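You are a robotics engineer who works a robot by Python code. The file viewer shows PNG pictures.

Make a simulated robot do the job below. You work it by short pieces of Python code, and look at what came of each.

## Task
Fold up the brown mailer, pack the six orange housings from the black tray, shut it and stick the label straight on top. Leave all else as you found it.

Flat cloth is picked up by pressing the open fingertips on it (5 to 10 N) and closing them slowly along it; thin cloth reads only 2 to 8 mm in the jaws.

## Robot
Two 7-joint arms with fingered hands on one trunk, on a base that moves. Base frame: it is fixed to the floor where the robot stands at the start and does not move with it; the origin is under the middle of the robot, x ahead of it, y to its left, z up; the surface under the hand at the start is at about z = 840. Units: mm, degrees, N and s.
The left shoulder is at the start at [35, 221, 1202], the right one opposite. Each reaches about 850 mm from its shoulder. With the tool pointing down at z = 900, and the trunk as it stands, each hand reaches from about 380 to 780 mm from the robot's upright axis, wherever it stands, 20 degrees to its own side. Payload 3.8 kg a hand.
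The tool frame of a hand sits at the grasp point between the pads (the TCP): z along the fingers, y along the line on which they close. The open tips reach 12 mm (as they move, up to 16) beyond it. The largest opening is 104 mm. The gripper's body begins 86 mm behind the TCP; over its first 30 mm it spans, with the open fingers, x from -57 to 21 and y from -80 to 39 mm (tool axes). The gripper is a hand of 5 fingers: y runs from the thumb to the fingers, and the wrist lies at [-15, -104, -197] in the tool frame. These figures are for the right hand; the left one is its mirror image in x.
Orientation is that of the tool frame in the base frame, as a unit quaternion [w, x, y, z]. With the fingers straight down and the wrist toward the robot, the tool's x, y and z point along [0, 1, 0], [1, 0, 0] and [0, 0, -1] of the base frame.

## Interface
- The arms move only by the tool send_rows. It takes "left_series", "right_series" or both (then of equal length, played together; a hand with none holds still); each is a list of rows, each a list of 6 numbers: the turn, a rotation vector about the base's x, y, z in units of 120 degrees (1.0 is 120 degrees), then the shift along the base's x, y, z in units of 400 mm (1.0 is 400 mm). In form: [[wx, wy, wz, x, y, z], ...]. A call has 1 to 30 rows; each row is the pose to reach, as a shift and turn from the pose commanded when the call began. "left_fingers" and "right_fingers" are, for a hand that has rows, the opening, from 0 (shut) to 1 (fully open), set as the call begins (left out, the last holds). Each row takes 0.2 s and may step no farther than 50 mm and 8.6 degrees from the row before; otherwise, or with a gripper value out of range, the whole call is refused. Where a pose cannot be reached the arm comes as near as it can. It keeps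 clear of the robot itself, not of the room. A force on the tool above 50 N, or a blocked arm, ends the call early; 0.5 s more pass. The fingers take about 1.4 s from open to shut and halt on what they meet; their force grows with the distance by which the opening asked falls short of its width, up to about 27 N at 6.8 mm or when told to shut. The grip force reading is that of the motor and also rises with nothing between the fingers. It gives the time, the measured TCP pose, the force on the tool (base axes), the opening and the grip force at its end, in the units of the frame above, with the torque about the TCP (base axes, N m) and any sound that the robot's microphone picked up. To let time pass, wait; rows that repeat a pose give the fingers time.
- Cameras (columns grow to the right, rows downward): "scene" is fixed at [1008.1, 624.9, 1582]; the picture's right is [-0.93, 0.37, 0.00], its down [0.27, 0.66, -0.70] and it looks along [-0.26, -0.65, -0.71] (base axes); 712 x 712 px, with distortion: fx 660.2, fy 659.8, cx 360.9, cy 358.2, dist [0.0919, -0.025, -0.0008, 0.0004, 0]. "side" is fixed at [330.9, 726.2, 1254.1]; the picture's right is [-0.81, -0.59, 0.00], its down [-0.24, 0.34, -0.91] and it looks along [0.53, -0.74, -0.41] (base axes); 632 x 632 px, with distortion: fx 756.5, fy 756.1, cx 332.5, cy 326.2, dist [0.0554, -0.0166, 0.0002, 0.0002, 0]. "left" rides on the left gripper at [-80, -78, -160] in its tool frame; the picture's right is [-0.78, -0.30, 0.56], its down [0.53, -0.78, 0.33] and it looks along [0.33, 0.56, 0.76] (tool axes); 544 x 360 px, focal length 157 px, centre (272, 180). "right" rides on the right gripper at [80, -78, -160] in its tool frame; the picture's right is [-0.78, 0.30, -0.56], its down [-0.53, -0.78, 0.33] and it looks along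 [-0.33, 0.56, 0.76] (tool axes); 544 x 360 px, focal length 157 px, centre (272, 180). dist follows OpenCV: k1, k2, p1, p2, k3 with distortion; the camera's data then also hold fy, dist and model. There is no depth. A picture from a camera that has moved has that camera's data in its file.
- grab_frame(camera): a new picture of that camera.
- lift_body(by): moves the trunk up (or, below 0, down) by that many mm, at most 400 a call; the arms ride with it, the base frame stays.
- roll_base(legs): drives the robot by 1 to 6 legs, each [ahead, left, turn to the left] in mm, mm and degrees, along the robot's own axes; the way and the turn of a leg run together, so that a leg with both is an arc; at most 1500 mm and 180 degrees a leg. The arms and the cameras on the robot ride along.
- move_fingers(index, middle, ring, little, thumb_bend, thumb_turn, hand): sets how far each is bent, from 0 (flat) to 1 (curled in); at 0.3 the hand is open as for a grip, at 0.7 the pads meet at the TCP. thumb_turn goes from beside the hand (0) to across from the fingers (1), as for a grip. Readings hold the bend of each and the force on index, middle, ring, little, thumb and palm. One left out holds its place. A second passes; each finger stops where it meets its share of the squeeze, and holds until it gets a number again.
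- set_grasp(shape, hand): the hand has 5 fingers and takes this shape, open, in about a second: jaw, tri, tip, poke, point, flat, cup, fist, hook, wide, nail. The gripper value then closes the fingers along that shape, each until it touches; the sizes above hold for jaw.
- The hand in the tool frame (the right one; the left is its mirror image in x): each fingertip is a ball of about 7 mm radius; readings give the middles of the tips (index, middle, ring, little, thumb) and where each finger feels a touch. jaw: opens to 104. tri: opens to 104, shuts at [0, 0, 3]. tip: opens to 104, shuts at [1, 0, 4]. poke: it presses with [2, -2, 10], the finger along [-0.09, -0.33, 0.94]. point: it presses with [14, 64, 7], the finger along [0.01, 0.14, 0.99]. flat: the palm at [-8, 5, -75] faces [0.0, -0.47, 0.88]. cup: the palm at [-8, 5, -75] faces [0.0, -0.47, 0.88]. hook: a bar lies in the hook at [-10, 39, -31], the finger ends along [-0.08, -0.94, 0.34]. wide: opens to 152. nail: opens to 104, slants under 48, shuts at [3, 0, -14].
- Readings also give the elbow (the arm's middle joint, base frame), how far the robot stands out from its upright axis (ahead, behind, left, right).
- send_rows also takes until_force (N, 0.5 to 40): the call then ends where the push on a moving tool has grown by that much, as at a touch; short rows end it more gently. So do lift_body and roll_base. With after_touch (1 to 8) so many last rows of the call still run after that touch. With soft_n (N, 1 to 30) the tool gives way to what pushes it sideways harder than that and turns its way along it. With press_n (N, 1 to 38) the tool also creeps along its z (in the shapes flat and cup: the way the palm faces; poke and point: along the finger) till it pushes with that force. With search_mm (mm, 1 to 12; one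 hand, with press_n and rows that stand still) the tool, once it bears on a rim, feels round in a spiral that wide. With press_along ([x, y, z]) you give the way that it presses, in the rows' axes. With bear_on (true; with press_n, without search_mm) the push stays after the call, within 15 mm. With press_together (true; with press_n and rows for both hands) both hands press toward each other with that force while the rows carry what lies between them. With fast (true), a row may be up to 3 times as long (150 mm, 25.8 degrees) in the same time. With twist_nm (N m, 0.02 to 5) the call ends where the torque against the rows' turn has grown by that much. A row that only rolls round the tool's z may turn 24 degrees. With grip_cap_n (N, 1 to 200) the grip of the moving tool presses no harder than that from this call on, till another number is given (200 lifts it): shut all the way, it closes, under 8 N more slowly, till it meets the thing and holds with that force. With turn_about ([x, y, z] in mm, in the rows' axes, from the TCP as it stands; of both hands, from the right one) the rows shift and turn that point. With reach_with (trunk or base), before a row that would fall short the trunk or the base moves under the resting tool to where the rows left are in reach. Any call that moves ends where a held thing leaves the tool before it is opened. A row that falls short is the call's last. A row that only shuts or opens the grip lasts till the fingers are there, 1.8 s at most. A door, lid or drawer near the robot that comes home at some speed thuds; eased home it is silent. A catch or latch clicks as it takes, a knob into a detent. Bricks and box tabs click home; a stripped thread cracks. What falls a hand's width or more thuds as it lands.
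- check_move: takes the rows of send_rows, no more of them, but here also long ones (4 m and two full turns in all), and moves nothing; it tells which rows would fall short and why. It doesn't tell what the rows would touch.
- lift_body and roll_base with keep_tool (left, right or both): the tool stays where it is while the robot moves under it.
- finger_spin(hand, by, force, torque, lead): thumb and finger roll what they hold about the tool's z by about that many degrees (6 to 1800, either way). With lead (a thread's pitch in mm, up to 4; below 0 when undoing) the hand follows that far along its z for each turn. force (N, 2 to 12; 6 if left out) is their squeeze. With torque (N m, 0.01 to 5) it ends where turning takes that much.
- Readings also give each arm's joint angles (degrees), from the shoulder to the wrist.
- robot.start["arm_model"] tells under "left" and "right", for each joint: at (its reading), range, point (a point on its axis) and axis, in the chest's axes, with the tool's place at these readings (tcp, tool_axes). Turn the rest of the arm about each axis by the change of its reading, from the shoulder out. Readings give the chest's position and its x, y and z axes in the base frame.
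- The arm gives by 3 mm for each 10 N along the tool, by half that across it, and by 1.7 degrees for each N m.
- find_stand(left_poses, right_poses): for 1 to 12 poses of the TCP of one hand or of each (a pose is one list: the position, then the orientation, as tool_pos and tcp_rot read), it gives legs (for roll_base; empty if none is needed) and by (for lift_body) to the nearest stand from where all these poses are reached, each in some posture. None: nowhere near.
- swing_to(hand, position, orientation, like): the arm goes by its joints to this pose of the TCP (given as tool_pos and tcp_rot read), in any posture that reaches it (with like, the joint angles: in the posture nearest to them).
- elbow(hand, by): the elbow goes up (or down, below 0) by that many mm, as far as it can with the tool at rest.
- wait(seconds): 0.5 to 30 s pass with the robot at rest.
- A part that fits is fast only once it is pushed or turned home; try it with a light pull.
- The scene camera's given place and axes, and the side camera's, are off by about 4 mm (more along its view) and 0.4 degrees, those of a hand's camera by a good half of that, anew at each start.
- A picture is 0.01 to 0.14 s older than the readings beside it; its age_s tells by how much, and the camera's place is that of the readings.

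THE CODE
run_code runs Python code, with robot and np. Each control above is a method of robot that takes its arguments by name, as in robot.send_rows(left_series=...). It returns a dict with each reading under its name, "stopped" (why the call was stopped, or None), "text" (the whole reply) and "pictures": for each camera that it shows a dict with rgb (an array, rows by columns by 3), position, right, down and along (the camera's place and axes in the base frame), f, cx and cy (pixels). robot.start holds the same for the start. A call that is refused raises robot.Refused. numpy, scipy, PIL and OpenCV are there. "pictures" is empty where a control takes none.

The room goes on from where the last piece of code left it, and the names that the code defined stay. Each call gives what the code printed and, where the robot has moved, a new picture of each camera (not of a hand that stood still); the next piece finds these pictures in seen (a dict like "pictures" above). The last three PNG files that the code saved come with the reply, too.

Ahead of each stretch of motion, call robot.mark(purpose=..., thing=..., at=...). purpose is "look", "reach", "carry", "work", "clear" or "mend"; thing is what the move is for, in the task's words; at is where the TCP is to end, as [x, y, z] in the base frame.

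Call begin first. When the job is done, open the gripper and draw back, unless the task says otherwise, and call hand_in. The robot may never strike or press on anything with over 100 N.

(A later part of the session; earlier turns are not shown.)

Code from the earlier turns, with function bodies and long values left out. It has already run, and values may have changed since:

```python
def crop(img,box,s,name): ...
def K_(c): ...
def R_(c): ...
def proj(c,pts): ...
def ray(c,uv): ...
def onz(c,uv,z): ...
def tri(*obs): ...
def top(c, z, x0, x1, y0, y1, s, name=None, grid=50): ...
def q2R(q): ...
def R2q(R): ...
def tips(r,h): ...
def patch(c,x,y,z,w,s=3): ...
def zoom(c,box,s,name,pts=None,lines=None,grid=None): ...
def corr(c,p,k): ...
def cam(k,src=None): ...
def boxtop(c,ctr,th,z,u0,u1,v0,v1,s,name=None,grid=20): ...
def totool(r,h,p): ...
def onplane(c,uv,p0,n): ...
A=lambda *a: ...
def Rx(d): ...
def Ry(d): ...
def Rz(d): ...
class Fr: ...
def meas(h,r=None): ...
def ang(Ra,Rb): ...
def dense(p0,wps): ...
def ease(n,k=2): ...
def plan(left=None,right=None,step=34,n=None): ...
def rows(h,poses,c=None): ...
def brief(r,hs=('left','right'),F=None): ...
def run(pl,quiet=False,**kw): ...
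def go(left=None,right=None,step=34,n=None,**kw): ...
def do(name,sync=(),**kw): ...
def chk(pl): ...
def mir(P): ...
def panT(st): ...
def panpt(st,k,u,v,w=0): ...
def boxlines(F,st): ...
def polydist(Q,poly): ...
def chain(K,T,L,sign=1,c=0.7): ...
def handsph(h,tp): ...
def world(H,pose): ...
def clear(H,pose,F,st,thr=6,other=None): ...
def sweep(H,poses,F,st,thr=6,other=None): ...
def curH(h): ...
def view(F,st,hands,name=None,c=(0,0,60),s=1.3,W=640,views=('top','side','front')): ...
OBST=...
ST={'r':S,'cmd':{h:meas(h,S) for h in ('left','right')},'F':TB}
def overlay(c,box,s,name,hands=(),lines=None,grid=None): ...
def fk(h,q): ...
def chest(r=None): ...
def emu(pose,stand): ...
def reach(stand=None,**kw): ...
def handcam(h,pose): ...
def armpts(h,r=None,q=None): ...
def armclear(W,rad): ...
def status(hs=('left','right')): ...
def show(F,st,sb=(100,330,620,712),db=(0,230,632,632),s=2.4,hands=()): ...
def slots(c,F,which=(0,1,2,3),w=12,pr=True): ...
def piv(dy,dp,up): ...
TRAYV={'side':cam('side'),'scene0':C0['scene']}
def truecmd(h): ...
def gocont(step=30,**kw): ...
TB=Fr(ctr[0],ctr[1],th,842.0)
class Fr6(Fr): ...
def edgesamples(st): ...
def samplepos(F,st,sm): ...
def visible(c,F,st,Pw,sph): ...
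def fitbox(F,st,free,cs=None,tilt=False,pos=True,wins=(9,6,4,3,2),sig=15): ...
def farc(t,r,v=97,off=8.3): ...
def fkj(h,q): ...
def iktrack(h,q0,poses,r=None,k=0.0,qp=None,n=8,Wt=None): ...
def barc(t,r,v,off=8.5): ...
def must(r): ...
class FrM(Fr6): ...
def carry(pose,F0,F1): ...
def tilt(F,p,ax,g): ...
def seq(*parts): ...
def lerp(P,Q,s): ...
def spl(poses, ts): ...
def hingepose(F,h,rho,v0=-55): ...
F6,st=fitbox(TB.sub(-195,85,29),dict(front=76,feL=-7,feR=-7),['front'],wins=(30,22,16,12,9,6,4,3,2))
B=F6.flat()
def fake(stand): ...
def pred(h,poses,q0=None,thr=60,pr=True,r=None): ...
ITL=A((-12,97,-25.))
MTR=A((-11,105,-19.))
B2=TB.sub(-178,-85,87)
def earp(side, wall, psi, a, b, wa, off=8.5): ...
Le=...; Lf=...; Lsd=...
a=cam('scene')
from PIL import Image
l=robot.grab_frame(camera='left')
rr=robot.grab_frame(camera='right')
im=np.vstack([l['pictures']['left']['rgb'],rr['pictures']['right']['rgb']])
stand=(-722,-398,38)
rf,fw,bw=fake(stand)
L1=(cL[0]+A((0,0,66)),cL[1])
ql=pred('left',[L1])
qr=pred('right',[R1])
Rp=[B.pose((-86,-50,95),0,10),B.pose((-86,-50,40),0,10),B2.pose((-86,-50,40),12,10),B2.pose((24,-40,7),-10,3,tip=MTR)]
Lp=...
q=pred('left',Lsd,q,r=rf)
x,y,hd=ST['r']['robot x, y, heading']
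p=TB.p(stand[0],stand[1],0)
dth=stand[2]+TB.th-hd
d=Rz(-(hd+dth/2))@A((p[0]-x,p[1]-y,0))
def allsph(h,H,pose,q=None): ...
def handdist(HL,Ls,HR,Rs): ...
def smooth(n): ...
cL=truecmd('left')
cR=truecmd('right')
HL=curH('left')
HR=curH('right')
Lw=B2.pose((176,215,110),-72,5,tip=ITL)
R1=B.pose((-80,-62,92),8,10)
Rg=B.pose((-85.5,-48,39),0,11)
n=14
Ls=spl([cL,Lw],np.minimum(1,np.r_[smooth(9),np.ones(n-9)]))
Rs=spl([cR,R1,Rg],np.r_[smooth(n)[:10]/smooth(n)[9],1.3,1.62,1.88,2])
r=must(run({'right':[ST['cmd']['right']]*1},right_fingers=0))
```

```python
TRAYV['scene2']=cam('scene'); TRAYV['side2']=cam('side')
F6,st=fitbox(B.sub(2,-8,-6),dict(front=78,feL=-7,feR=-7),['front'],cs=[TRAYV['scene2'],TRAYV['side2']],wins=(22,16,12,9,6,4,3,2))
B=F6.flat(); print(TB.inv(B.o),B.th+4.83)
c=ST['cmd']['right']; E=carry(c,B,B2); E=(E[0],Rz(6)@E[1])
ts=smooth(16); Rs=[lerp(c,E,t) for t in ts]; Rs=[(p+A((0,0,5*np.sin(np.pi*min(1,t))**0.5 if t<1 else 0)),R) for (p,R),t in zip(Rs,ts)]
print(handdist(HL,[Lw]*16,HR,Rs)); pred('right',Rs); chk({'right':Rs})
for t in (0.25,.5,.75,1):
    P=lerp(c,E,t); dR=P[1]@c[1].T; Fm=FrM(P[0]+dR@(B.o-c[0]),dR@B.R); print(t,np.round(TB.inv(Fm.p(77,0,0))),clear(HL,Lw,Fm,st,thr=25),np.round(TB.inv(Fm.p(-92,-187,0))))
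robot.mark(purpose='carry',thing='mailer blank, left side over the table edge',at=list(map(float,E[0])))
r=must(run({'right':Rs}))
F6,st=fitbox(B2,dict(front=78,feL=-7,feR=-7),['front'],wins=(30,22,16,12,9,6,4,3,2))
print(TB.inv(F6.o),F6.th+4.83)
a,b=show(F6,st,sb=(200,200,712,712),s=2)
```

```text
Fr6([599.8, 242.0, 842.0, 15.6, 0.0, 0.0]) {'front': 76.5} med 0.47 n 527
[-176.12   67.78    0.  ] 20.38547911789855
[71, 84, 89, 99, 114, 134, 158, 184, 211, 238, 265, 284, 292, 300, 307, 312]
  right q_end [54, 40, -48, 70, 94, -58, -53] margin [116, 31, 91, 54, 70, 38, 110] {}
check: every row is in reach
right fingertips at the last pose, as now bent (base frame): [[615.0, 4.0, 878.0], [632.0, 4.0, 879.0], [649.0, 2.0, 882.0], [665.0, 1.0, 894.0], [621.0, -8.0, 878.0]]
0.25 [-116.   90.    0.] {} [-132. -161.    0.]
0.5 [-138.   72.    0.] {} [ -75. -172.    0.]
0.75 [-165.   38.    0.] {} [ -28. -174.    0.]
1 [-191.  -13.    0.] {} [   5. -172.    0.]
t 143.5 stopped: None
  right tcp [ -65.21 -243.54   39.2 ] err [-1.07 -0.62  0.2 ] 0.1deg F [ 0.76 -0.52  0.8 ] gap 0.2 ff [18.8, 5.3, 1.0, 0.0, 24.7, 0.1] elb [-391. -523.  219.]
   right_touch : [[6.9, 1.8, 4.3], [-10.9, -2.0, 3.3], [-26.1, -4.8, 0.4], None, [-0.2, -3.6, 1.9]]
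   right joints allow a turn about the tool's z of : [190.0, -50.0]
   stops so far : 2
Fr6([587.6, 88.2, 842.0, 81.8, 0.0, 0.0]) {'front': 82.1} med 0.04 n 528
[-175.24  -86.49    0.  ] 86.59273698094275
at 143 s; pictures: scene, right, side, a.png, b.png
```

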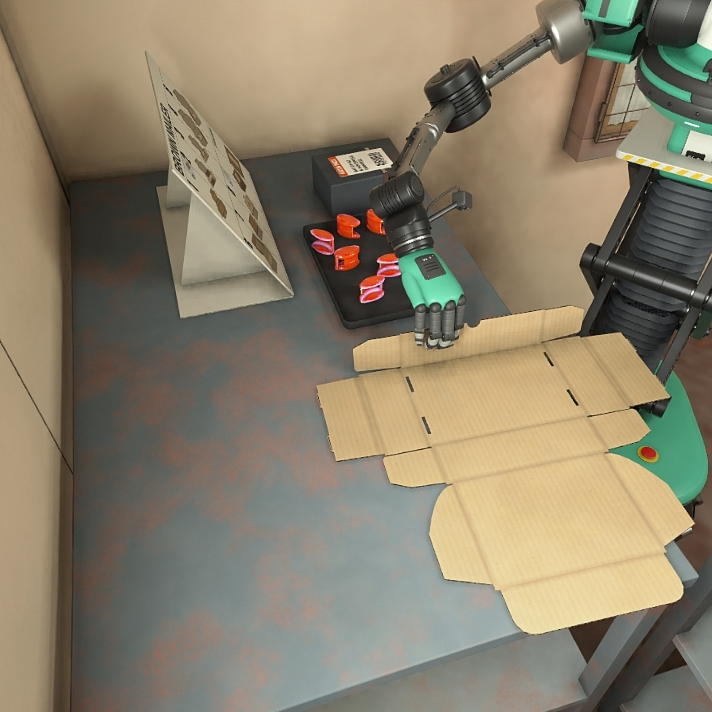

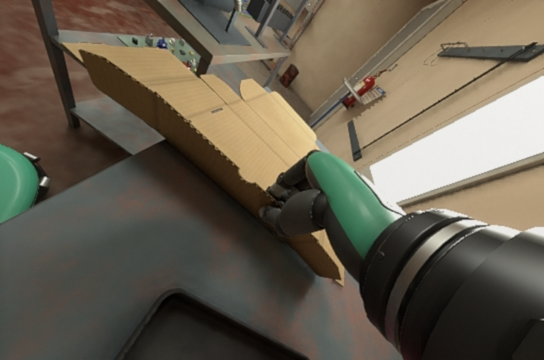

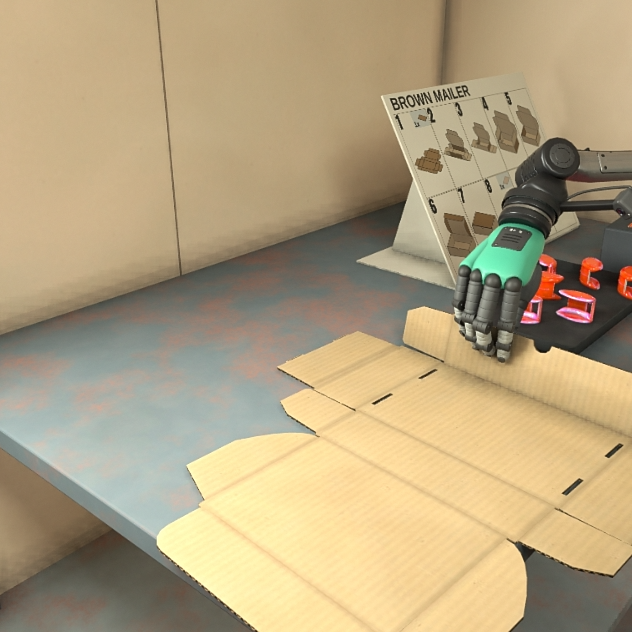

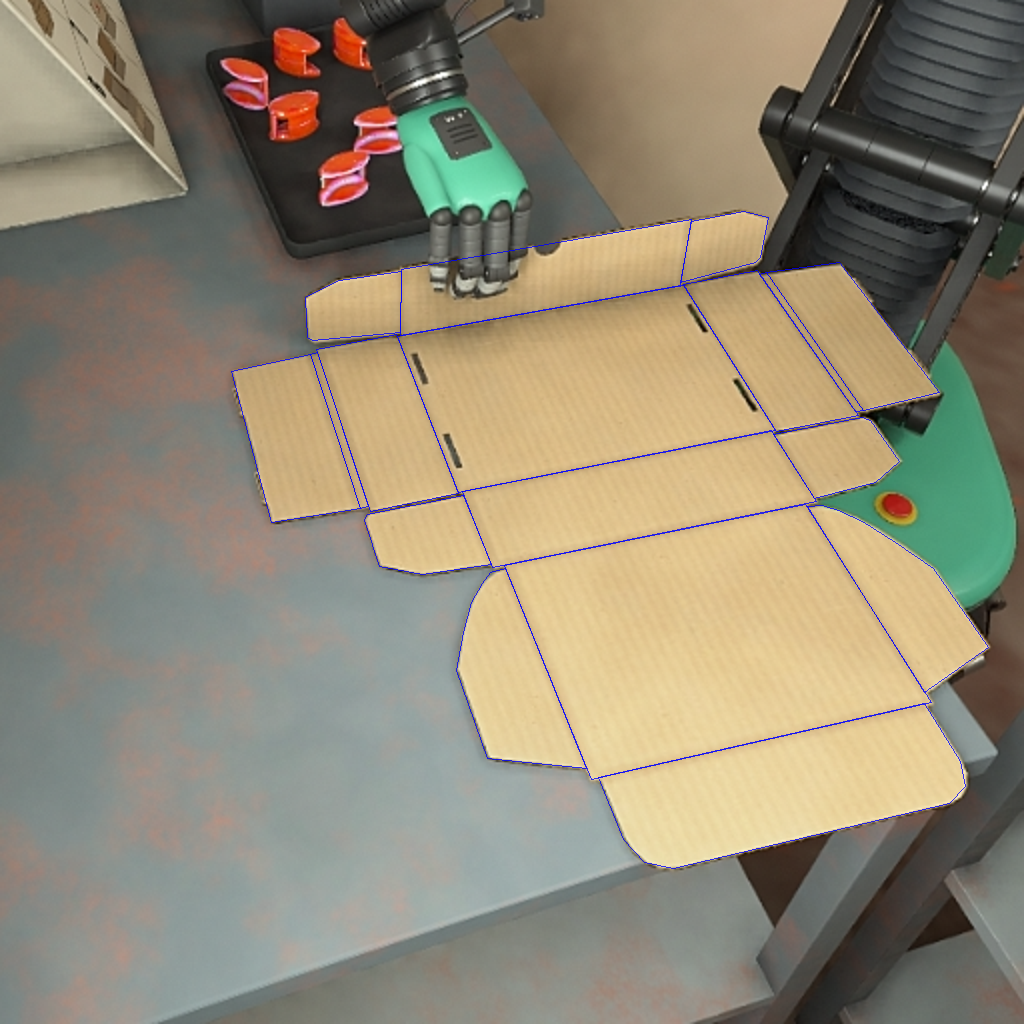

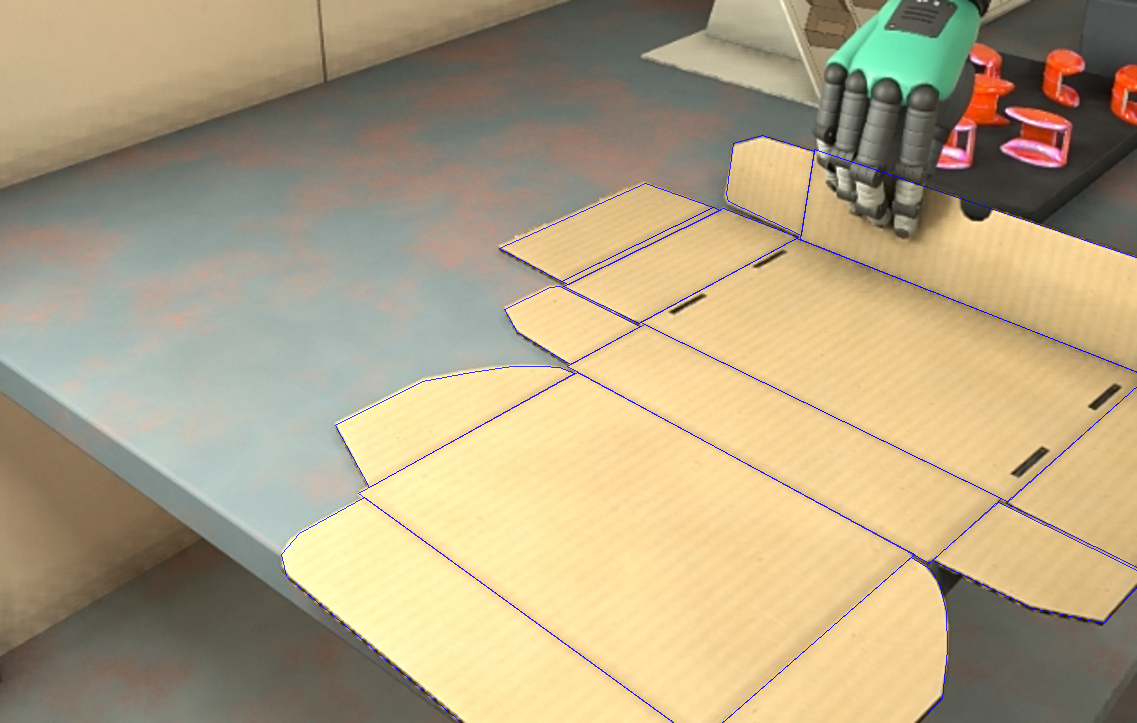

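```python
B=F6.flat(); ST['F']=B; st=dict(front=76,feL=-7,feR=-7)
HL=curH('left'); HRf=handsph('right',[(12,97,-25),(-11,105,-19),(-33,98,-24),(-46,78,-38),(100,-55,-100)])
HOLD=B.pose((30,-45,9),0,4,tip=MTR); Hm=B.pose((26,-45,52),5,7,tip=MTR)
La=B.pose((205,205,10),-80,12,tip=ITL); Lb=B.pose((205,178,-26),-85,15,tip=ITL); Lc=B.pose((205,134,-26),-85,15,tip=ITL)
cL=ST['cmd']['left']; cR=ST['cmd']['right']
print(sweep(HL,[cL,La,Lb,Lc],B,st,thr=10)); print(sweep(HRf,[Hm,HOLD],B,st,thr=8))
Ls=spl([cL,La,Lb,Lc],[.1,.35,.62,.88,1.3,1.85,2.35,2.75,2.95,3]); Rs=spl([cR,Hm,HOLD],[.1,.3,.55,.8,1.0,1.25,1.55,1.8,1.95,2])
pred('left',Ls); pred('right',Rs); print(handdist(HL,Ls,HRf,Rs))
robot.mark(purpose='reach',thing='base of the mailer, to hold it down',at=list(map(float,HOLD[0])))
r=must(do('move_fingers',index=0,middle=0,ring=0,little=0,thumb_bend=0,thumb_turn=0,hand='right'))
print(r['right_bend'],r['right_fingertips'])
F6,s_=fitbox(B,st,['front']); print(TB.inv(F6.o),F6.th+4.83)
```

```text
near: {'motor-board2': (-19.1, 2), 'ringP-sidetable': (0.5, 2), 'ringM-sidetable': (-1.1, 2), 'ringD-sidetable': (0.6, 2), 'littleP-sidetable': (-9.2, 2), 'littleM-sidetable': (-8.3, 2), 'littleD-sidetable': (-7.5, 2), 'wrist-board1': (3.4, 2), 'motor-board1': (-14.6, 2), 'wrist-board2': (-3.7, 2), 'indexP-flL': (7.2, 3), 'indexM-flL': (4.5, 3), 'indexD-flL': (9.8, 3), 'indexD-table': (7.4, 3)}
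{('motor', 'board2'): (-19.1, 2), ('ringP', 'sidetable'): (0.5, 2), ('ringM', 'sidetable'): (-1.1, 2), ('ringD', 'sidetable'): (0.6, 2), ('littleP', 'sidetable'): (-9.2, 2), ('littleM', 'sidetable'): (-8.3, 2), ('littleD', 'sidetable'): (-7.5, 2), ('wrist', 'board1'): (3.4, 2), ('motor', 'board1'): (-14.6, 2), ('wrist', 'board2'): (-3.7, 2), ('indexP', 'flL'): (7.2, 3), ('indexM', 'flL'): (4.5, 3), ('indexD', 'flL'): (9.8, 3), ('indexD', 'table'): (7.4, 3)}
near: {'indexD-base': (5.6, 1), 'middleD-base': (0.2, 1), 'ringD-base': (4.7, 1), 'thumbP-front': (8.0, 1), 'palm-front': (6.7, 1), 'indexD-table': (7.4, 1), 'middleD-table': (2.0, 1), 'ringD-table': (6.5, 1)}
{('indexD', 'base'): (5.6, 1), ('middleD', 'base'): (0.2, 1), ('ringD', 'base'): (4.7, 1), ('thumbP', 'front'): (8.0, 1), ('palm', 'front'): (6.7, 1), ('indexD', 'table'): (7.4, 1), ('middleD', 'table'): (2.0, 1), ('ringD', 'table'): (6.5, 1)}
  left q_end [33, 38, -37, 74, 74, -34, -36] margin [87, 61, 110, 28, 87, 58, 135] {'sidetable': 44, 'board1': -16, 'board2': -24, 'board3': 15}
  right q_end [53, 38, -54, 73, 78, -50, -31] margin [116, 61, 93, 69, 71, 57, 120] {}
[278, 279, 281, 284, 281, 271, 255, 239, 232, 230]
[0.4, 0.34, 0.36, 0.43, 0.01, 0.73] [[7.1, 43.8, 5.3], [-11.2, 51.4, 10.4], [-28.5, 49.4, 5.5], [-44.3, 45.5, -14.1], [36.5, -78.4, -12.5]]
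Fr6([586.4, 87.8, 842.0, 82.2, 0.0, 0.0]) {'front': 78.7} med 0.02 n 517
[-176.47  -87.01    0.  ] 87.00112809711233
at 145 s; pictures: scene, right, side
```

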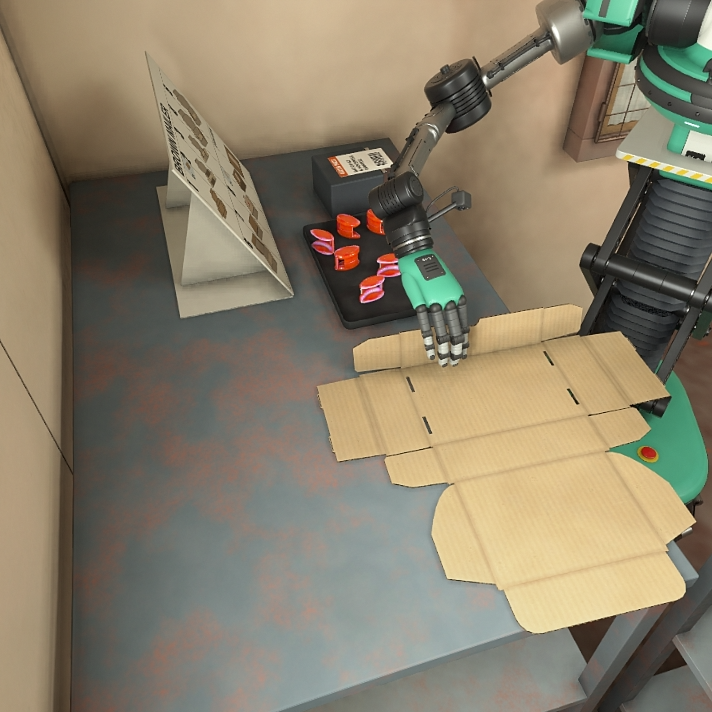

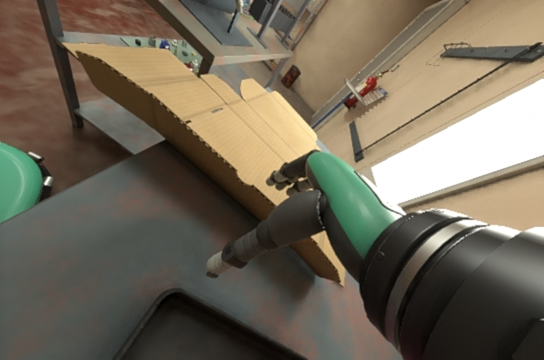

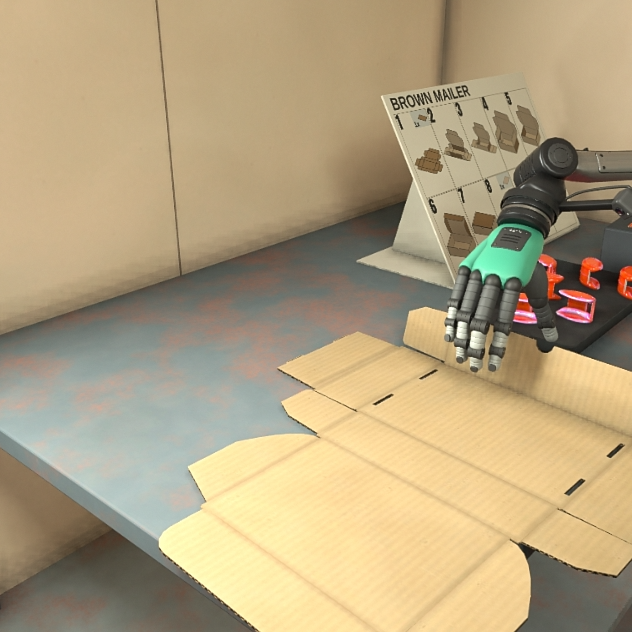

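```python
B=F6.flat(); ST['F']=B
HOLD=B.pose((30,-45,9),0,4,tip=MTR); Hm=B.pose((26,-45,52),5,7,tip=MTR)
La=B.pose((178,190,20),-66,0,tip=ITL); Lb=B.pose((180,172,-29),-66,0,tip=ITL); Lc=B.pose((188,133,-29),-66,0,tip=ITL)
print(sweep(HL,[cL,La,Lb,Lc],B,st,thr=14))
Ls=spl([cL,La,Lb,Lc],[.1,.35,.62,.88,1.3,1.85,2.35,2.75,2.95,3]); Rs=spl([cR,Hm,HOLD],[.1,.3,.55,.8,1.0,1.25,1.55,1.8,1.95,2])
ql=pred('left',Ls); print(handdist(HL,Ls,HRf,Rs))
SWp=[((188,133,-8),-66,2),((186,130,14),-68,5),(barc(25,106,122),-72,8),(barc(42,103,118),-77,10),(barc(60,100,118),-82,10),(barc(75,100,118),-86,8),(barc(90,100,118),-88,6),(barc(105,100,118),-87,4),(barc(120,100,118),-85,3),(barc(133,100,118),-82,3),(barc(144,100,118),-80,3)]
SW=[B.pose(p,y,pt,tip=ITL) for p,y,pt in SWp]
pred('left',SW,ql)
def fold_angle(H,pose,F,st,key,keys,lo,hi,thr=0):
    # least angle at which the pushed panels clear the hand
    for t in np.arange(lo,hi,1.0):
        c=clear(H,pose,F,dict(st,**{key:t}),thr=thr)
        if not any(k[1] in keys for k in c): return t
for (p,y,pt),P in zip(SWp,SW):
    t0=max(0,np.degrees(np.arctan2(p[2],p[0]-76.5)))
    t=fold_angle(HL,P,B,st,'back',('flL','lid','back'),t0,170)
    print(np.round(p),t,clear(HL,P,B,dict(st,back=t),thr=9))
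print(clear(HRf,HOLD,B,dict(st,back=144),thr=5))
```

```text
near: {'indexP-flL': (8.4, 3), 'indexM-flL': (3.1, 3), 'indexD-flL': (8.2, 3), 'indexD-table': (9.8, 3)}
{('indexP', 'flL'): (8.4, 3), ('indexM', 'flL'): (3.1, 3), ('indexD', 'flL'): (8.2, 3), ('indexD', 'table'): (9.8, 3)}
  left q_end [33, 36, -39, 91, 34, -57, 18] margin [90, 59, 108, 27, 113, 54, 151] {}
[276, 269, 263, 258, 254, 250, 237, 225, 218, 217]
  left q_end [34, 36, -47, 118, 30, -71, 26] margin [98, 59, 100, 26, 111, 44, 146] {'board3': 59}
[188 133  -8] 9.0 {('indexP', 'flL'): 8.9, ('indexM', 'flL'): 0.4, ('indexD', 'flL'): 4.0}
[186 130  14] 22.285959126480225 {('indexP', 'flL'): 5.3, ('indexM', 'flL'): 0.4, ('indexD', 'flL'): 7.1}
[176. 122.  38.] 38.91862737432349 {('indexP', 'flL'): 0.0, ('indexM', 'flL'): 0.5}
[159. 118.  64.] 55.72092054069077 {('indexP', 'flL'): 0.3, ('indexM', 'flL'): 1.3}
[134. 118.  83.] 70.4651854573095 {('indexP', 'flL'): 0.6, ('indexM', 'flL'): 1.8}
[111. 118.  95.] 82.33366895451665 {('indexP', 'flL'): 1.6, ('indexM', 'flL'): 3.1, ('indexD', 'flL'): 8.6}
[ 85. 118. 101.] 93.18941380563436 {('indexP', 'flL'): 1.1, ('indexM', 'flL'): 2.0, ('indexD', 'flL'): 4.2}
[ 59. 118. 100.] 105.04198943390577 {('indexD', 'lid'): 5.8, ('indexP', 'flL'): 1.2, ('indexM', 'flL'): 0.5, ('indexD', 'flL'): 0.2}
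[ 34. 118.  92.] 120.90115693846094 {('indexD', 'lid'): 6.7, ('indexM', 'flL'): 5.1, ('indexD', 'flL'): 1.7}
[ 15. 118.  80.] 133.79169221331068 {('indexD', 'lid'): 6.6, ('indexM', 'flL'): 6.9, ('indexD', 'flL'): 1.5}
[  1. 118.  67.] 144.71255447822134 {('indexD', 'lid'): 6.6, ('indexM', 'flL'): 8.5, ('indexD', 'flL'): 1.5}
{('middleD', 'base'): 0.2, ('ringD', 'base'): 4.7, ('wrist', 'tuck'): -11.9, ('motor', 'tuck'): -6.4, ('cam', 'tuck'): 3.8, ('middleD', 'table'): 2.0}
at 145 s; pictures: none, as the robot has not moved
```

```python
robot.mark(purpose='reach',thing='base and lid of the mailer',at=list(map(float,HOLD[0])))
r=must(run({'left':Ls,'right':Rs}))
print(r['right_bend'],r['right_fingertips'])
robot.mark(purpose='work',thing='base of the mailer, held down',at=list(map(float,HOLD[0])))
r=run({'right':[ST['cmd']['right']]*2},press_n=24)
print(r['right_bend'],np.round(B.inv(tips(r,'right'))),r['right_finger forces'])
truecmd('right')
F6,s_=fitbox(B,st,['front']); print(TB.inv(F6.o),F6.th+4.83); print(np.round(F6.inv(tips(r,'left'))))
```

```text
t 147.2 stopped: None
  left tcp [159.   225.53 -54.2 ] err [-0.51 -0.97 -0.2 ] 0.5deg F [0.06 0.31 0.1 ] gap 155.5 ff [0.1, 0.0, 0.1, 0.1, 0.0, 0.0] elb [ 56. 651. 150.]
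  right tcp [-72.07 -32.75 -16.5 ] err [1.35 1.25 0.78] 0.3deg F [ 0.27 -0.47  0.  ] gap 166.8 ff [0.0, 0.0, 0.0, 0.0, 0.1, 0.1] elb [-481.  103.  212.]
   left joints allow a turn about the tool's z of : [100.0, -140.0]
   right joints allow a turn about the tool's z of : [160.0, -50.0]
   stops so far : 2
[0.01, 0.0, 0.0, 0.0, 0.03, 0.04] [[11.4, 94.8, -21.7], [-11.5, 105.4, -19.5], [-33.4, 97.1, -24.0], [-53.1, 75.8, -34.5], [106.5, -47.1, -86.0]]
t 148.1 stopped: None
  right tcp [-73.17 -35.03 -24.2 ] err [0. 0. 0.] 0.0deg F [-1.77 -0.34  6.  ] gap 167.6 ff [0.0, 3.5, 0.2, 0.0, 0.5, 1.0] elb [-478.  107.  205.]
   left_mean force : [-0.3, -0.03, 0.16]
   right_mean force : [-0.04, -0.44, 3.0]
   right_touch : [None, [-10.3, 107.4, -16.2], None, None, [23.7, -16.5, -86.4]]
   right joints allow a turn about the tool's z of : [150.0, -50.0]
   stops so far : 2
[0.0, 0.0, 0.0, 0.0, 0.03, 0.0] [[  20.  -23.    9.]
 [  33.  -45.    7.]
 [  22.  -68.    8.]
 [  -0.  -88.   17.]
 [-126.   72.   60.]] [0.0, 3.5, 0.2, 0.0, 0.5, 1.0]
Fr6([586.8, 88.7, 842.0, 81.8, 0.0, 0.0]) {'front': 77.1} med 0.02 n 485
[-176.08  -86.04    0.  ] 86.59931943054491
[[185. 135. -28.]
 [160. 242.  -4.]
 [172. 252.  -0.]
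 [182. 254.   6.]
 [ 45. 212.  30.]]
at 148 s; pictures: scene, right, left, side
```

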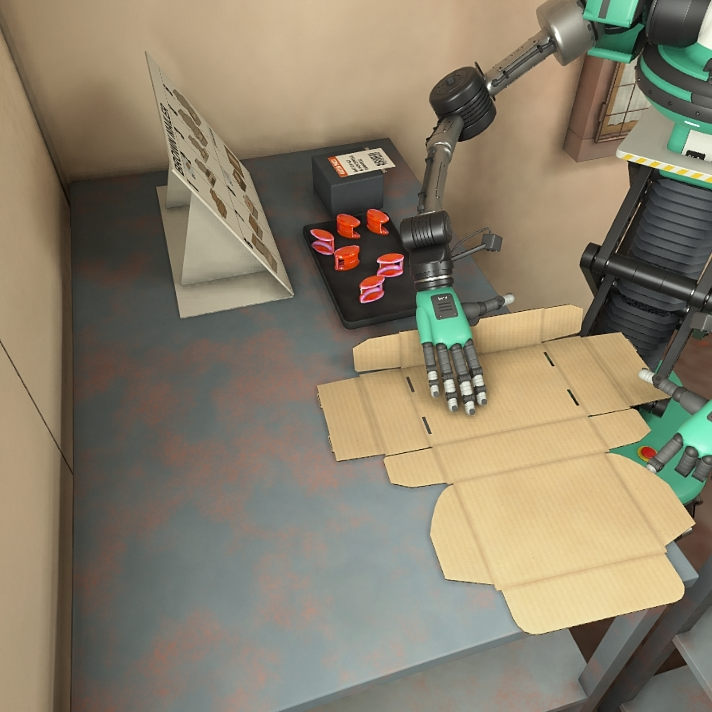

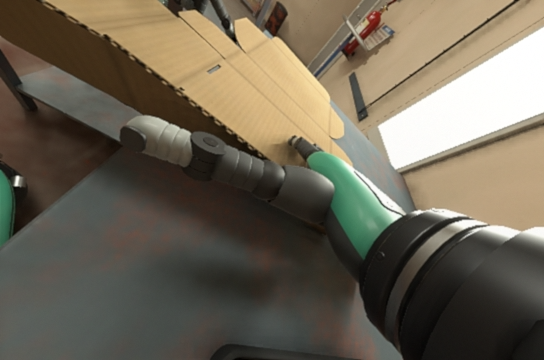

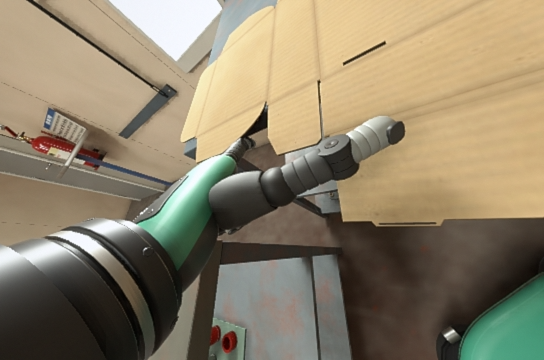

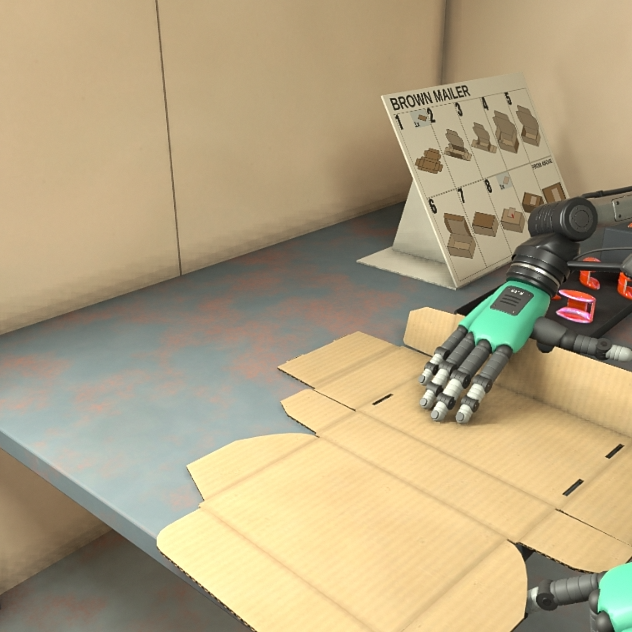

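```python
cR=ST['cmd']['right']; cL=ST['cmd']['left']
Hp=(cR[0]+A((0,0,-11)),cR[1])
Ls=spl([cL]+SW[:7],[0,0,.35,1,1.9,2.8,3.6,4.35,5.1,5.9,6.6,7]); Rs=spl([cR,Hp],[.45,.85]+[1]*10)
robot.mark(purpose='work',thing='back wall of the mailer',at=list(map(float,SW[6][0])))
r=must(run({'left':Ls,'right':Rs}))
print(np.round(B.inv(tips(r,'right'))),r['right_finger forces'])
F6,st=fitbox(B,dict(st,back=90,lid=3,flL=3),['front','back','lid','flL'],wins=(14,9,6,4,3,2)); print(TB.inv(F6.o),F6.th+4.83)
a,b=show(F6,st,sb=(200,100,712,612),db=(100,100,632,632),s=2)
```

```text
t 151.1 stopped: None
  left tcp [ 95.15 212.    66.3 ] err [ 1.43 -0.21  0.3 ] 0.7deg F [ 2.79  2.5  -1.9 ] gap 157.5 ff [4.3, 0.1, 0.0, 0.0, 0.0, 0.0] elb [ 84. 657. 182.]
  right tcp [-71.88 -35.65 -27.2 ] err [ 0.8  -1.52 12.04] 2.2deg F [-2.93 -0.71 16.3 ] gap 169.1 ff [0.7, 5.0, 0.7, 0.1, 6.3, 4.4] elb [-479.  106.  204.]
   left_touch : [[-9.9, 101.1, -18.3], None, None, None, None]
   right_touch : [[11.1, 96.3, -18.8], [-13.0, 108.4, -17.4], [-32.3, 97.0, -18.8], None, [24.1, -15.9, -88.5]]
   left joints allow a turn about the tool's z of : [170.0, -110.0]
   right joints allow a turn about the tool's z of : [150.0, -50.0]
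   stops so far : 2
[[  23.  -24.    8.]
 [  34.  -49.    8.]
 [  23.  -68.    8.]
 [  -0.  -88.   16.]
 [-125.   72.   61.]] [0.7, 5.0, 0.7, 0.1, 6.3, 4.4]
Fr6([590.8, 94.6, 842.0, 79.7, 0.0, 0.0]) {'front': 70.0, 'back': 72.9, 'lid': 31.4, 'flL': 1.1} med 0.48 n 328
[-172.65  -79.86    0.  ] 84.52786661346437
at 152 s; pictures: scene, right, left, side, a.png, b.png
```

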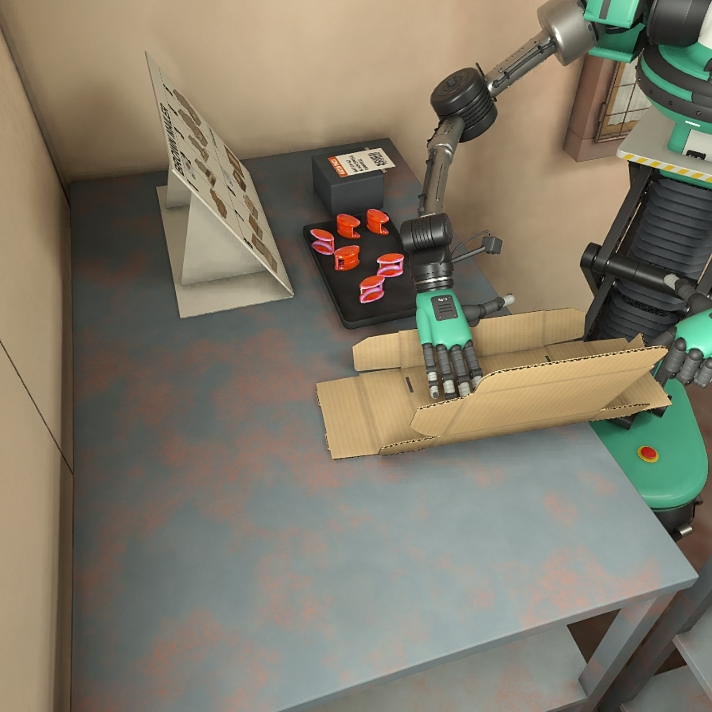

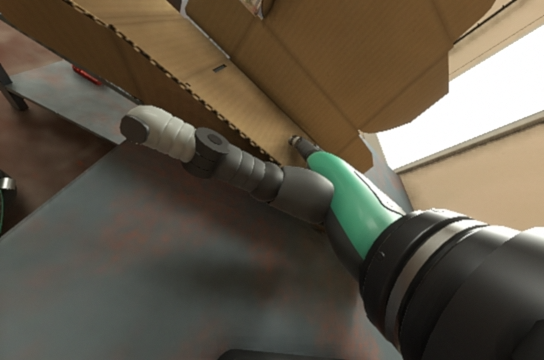

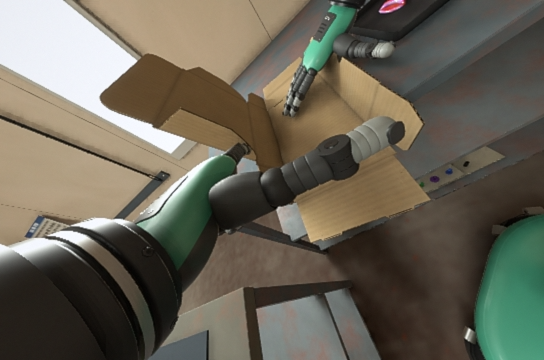

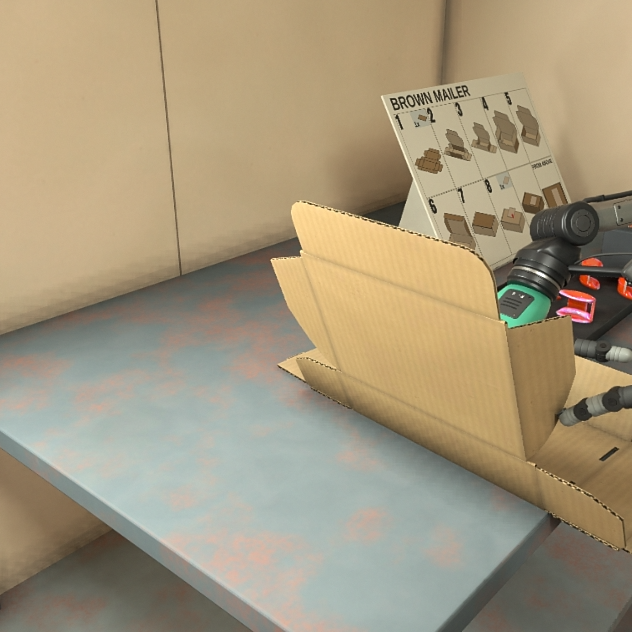

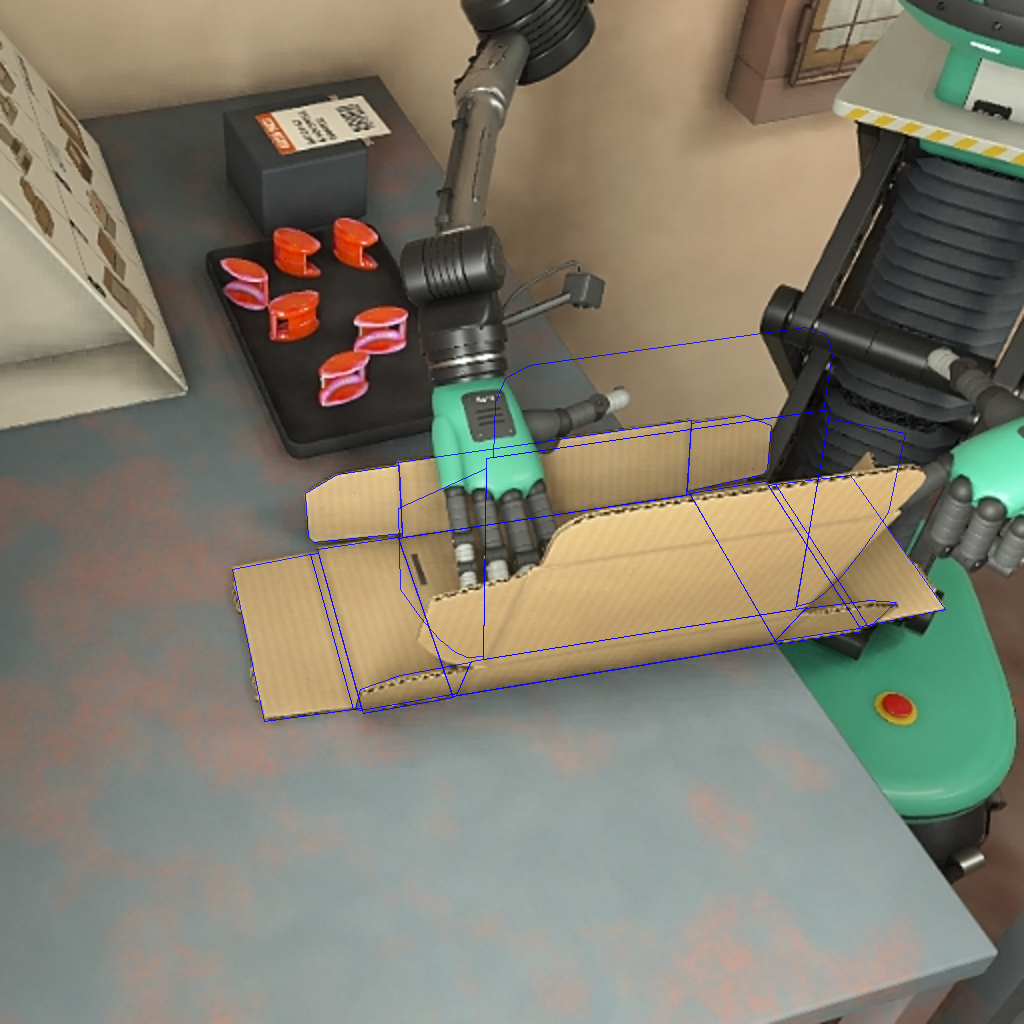

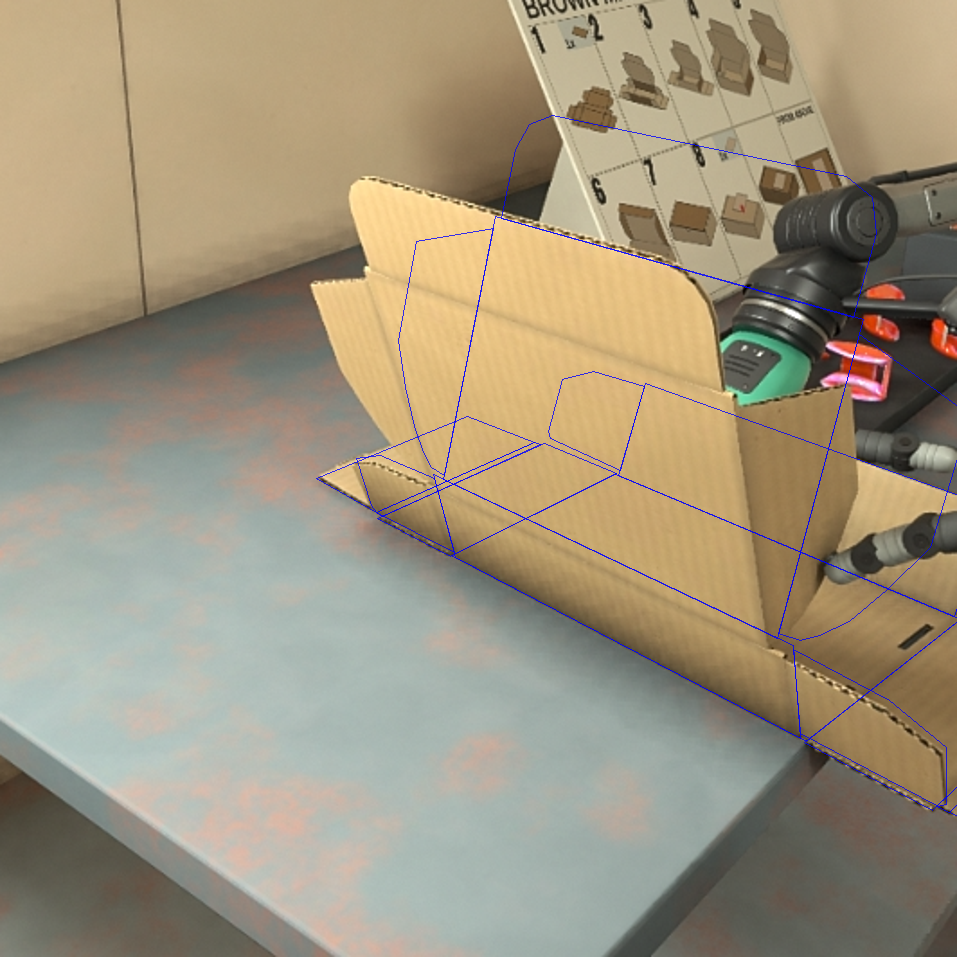

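```python
cs=[cam('scene'),cam('side')]
F6,st=fitbox(F6,dict(front=70,feL=-7,feR=-7,back=73,lid=0,flL=70),['front','back','lid','flL'],cs=cs,wins=(14,9,6,4,3,2)); print(TB.inv(F6.o),F6.th+4.83)
B=F6.flat(); ST['F']=B; print(np.round(B.inv(tips(ST['r'],'left'))),np.round(B.inv(tips(ST['r'],'right'))))
a,b=show(F6,st,sb=(300,230,712,512),db=(230,170,632,580),s=2.6)
```

```text
Fr6([590.3, 92.4, 842.0, 79.8, 0.0, 0.0]) {'front': 73.8, 'back': 69.8, 'lid': 3.4, 'flL': 52.7} med 0.4 n 338
[-172.91  -82.02    0.  ] 84.5980329414754
[[ 83. 129.  94.]
 [ 89. 236. 114.]
 [103. 241. 117.]
 [114. 241. 123.]
 [-30. 250. 145.]] [[  18.  -20.    8.]
 [  31.  -44.    8.]
 [  20.  -64.    8.]
 [  -2.  -85.   16.]
 [-134.   69.   61.]]
at 152 s; pictures: a.png, b.png
```

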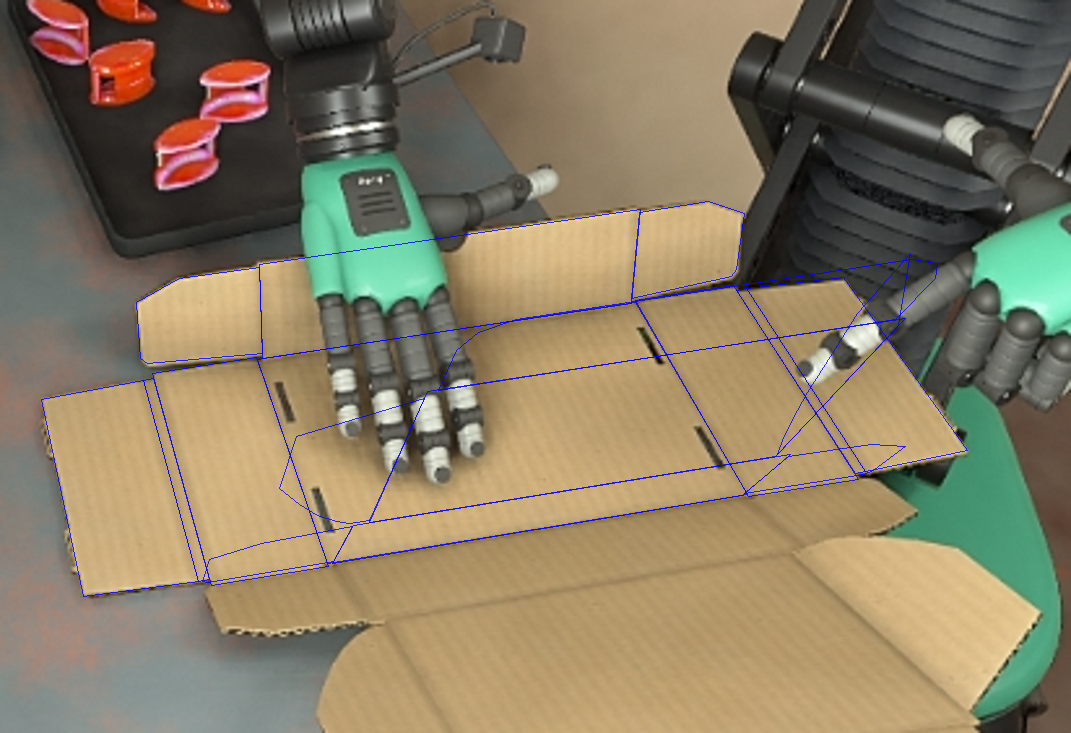

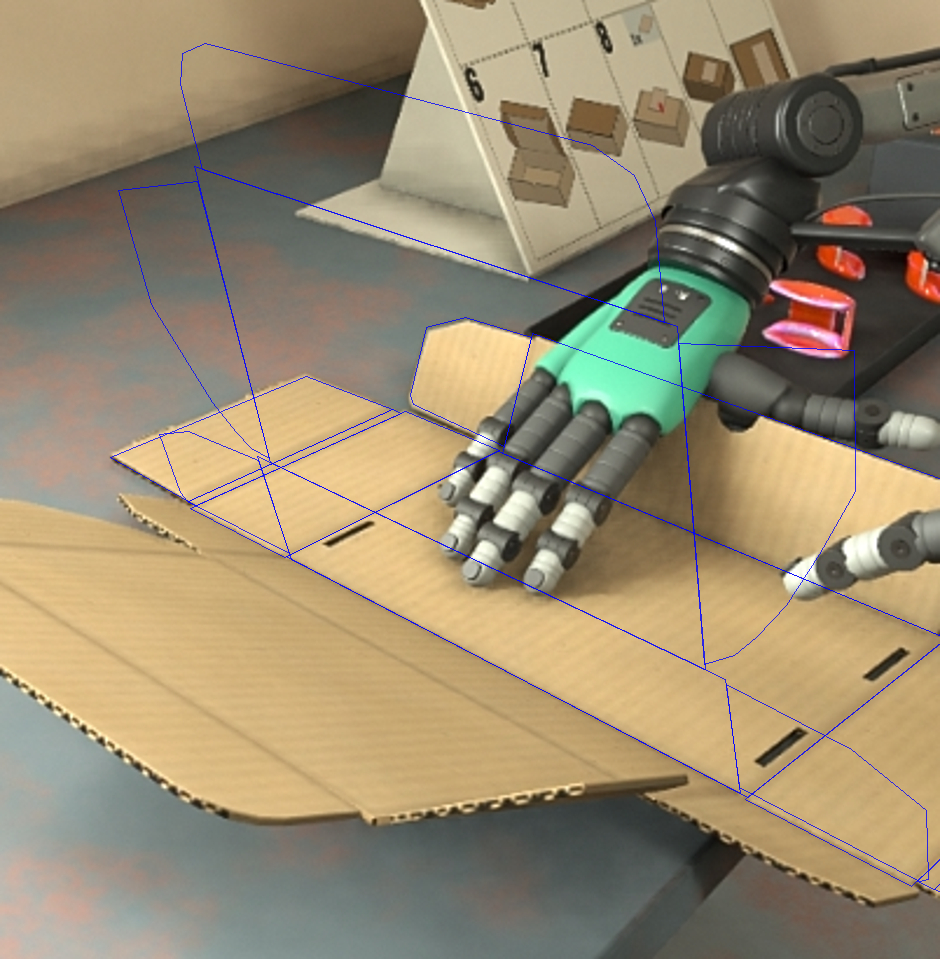

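```python
cs=[cam('scene'),cam('side')]
best=None
for bk in (15,22,30,38):
    F7,s7=fitbox(F6,dict(front=72,feL=-7,feR=-7,back=bk,lid=0,flL=20),['front','back','lid','flL'],cs=cs,wins=(14,9,6,4,3,2))
F6,st=fitbox(F6,dict(front=72,feL=-7,feR=-7,back=28,lid=0,flL=20),['front','back','lid','flL'],cs=cs,wins=(20,14,9,6,4,3,2))
a,b=show(F6,st,sb=(300,230,712,712),db=(0,170,632,632),s=2)
```

```text
Fr6([590.4, 92.1, 842.0, 79.7, 0.0, 0.0]) {'front': 74.3, 'back': 25.5, 'lid': -21.6, 'flL': 20.5} med 0.46 n 421
Fr6([590.5, 92.7, 842.0, 79.6, 0.0, 0.0]) {'front': 73.2, 'back': 25.8, 'lid': -1.3, 'flL': 31.5} med 0.45 n 511
Fr6([590.5, 92.2, 842.0, 79.7, 0.0, 0.0]) {'front': 74.1, 'back': 25.0, 'lid': 6.0, 'flL': 13.1} med 0.47 n 450
Fr6([590.4, 92.3, 842.0, 79.7, 0.0, 0.0]) {'front': 73.9, 'back': 39.8, 'lid': -0.3, 'flL': -0.0} med 0.05 n 453
Fr6([590.5, 92.6, 842.0, 79.6, 0.0, 0.0]) {'front': 73.2, 'back': 25.7, 'lid': -1.2, 'flL': 31.7} med 0.44 n 511
at 152 s; pictures: a.png, b.png
```

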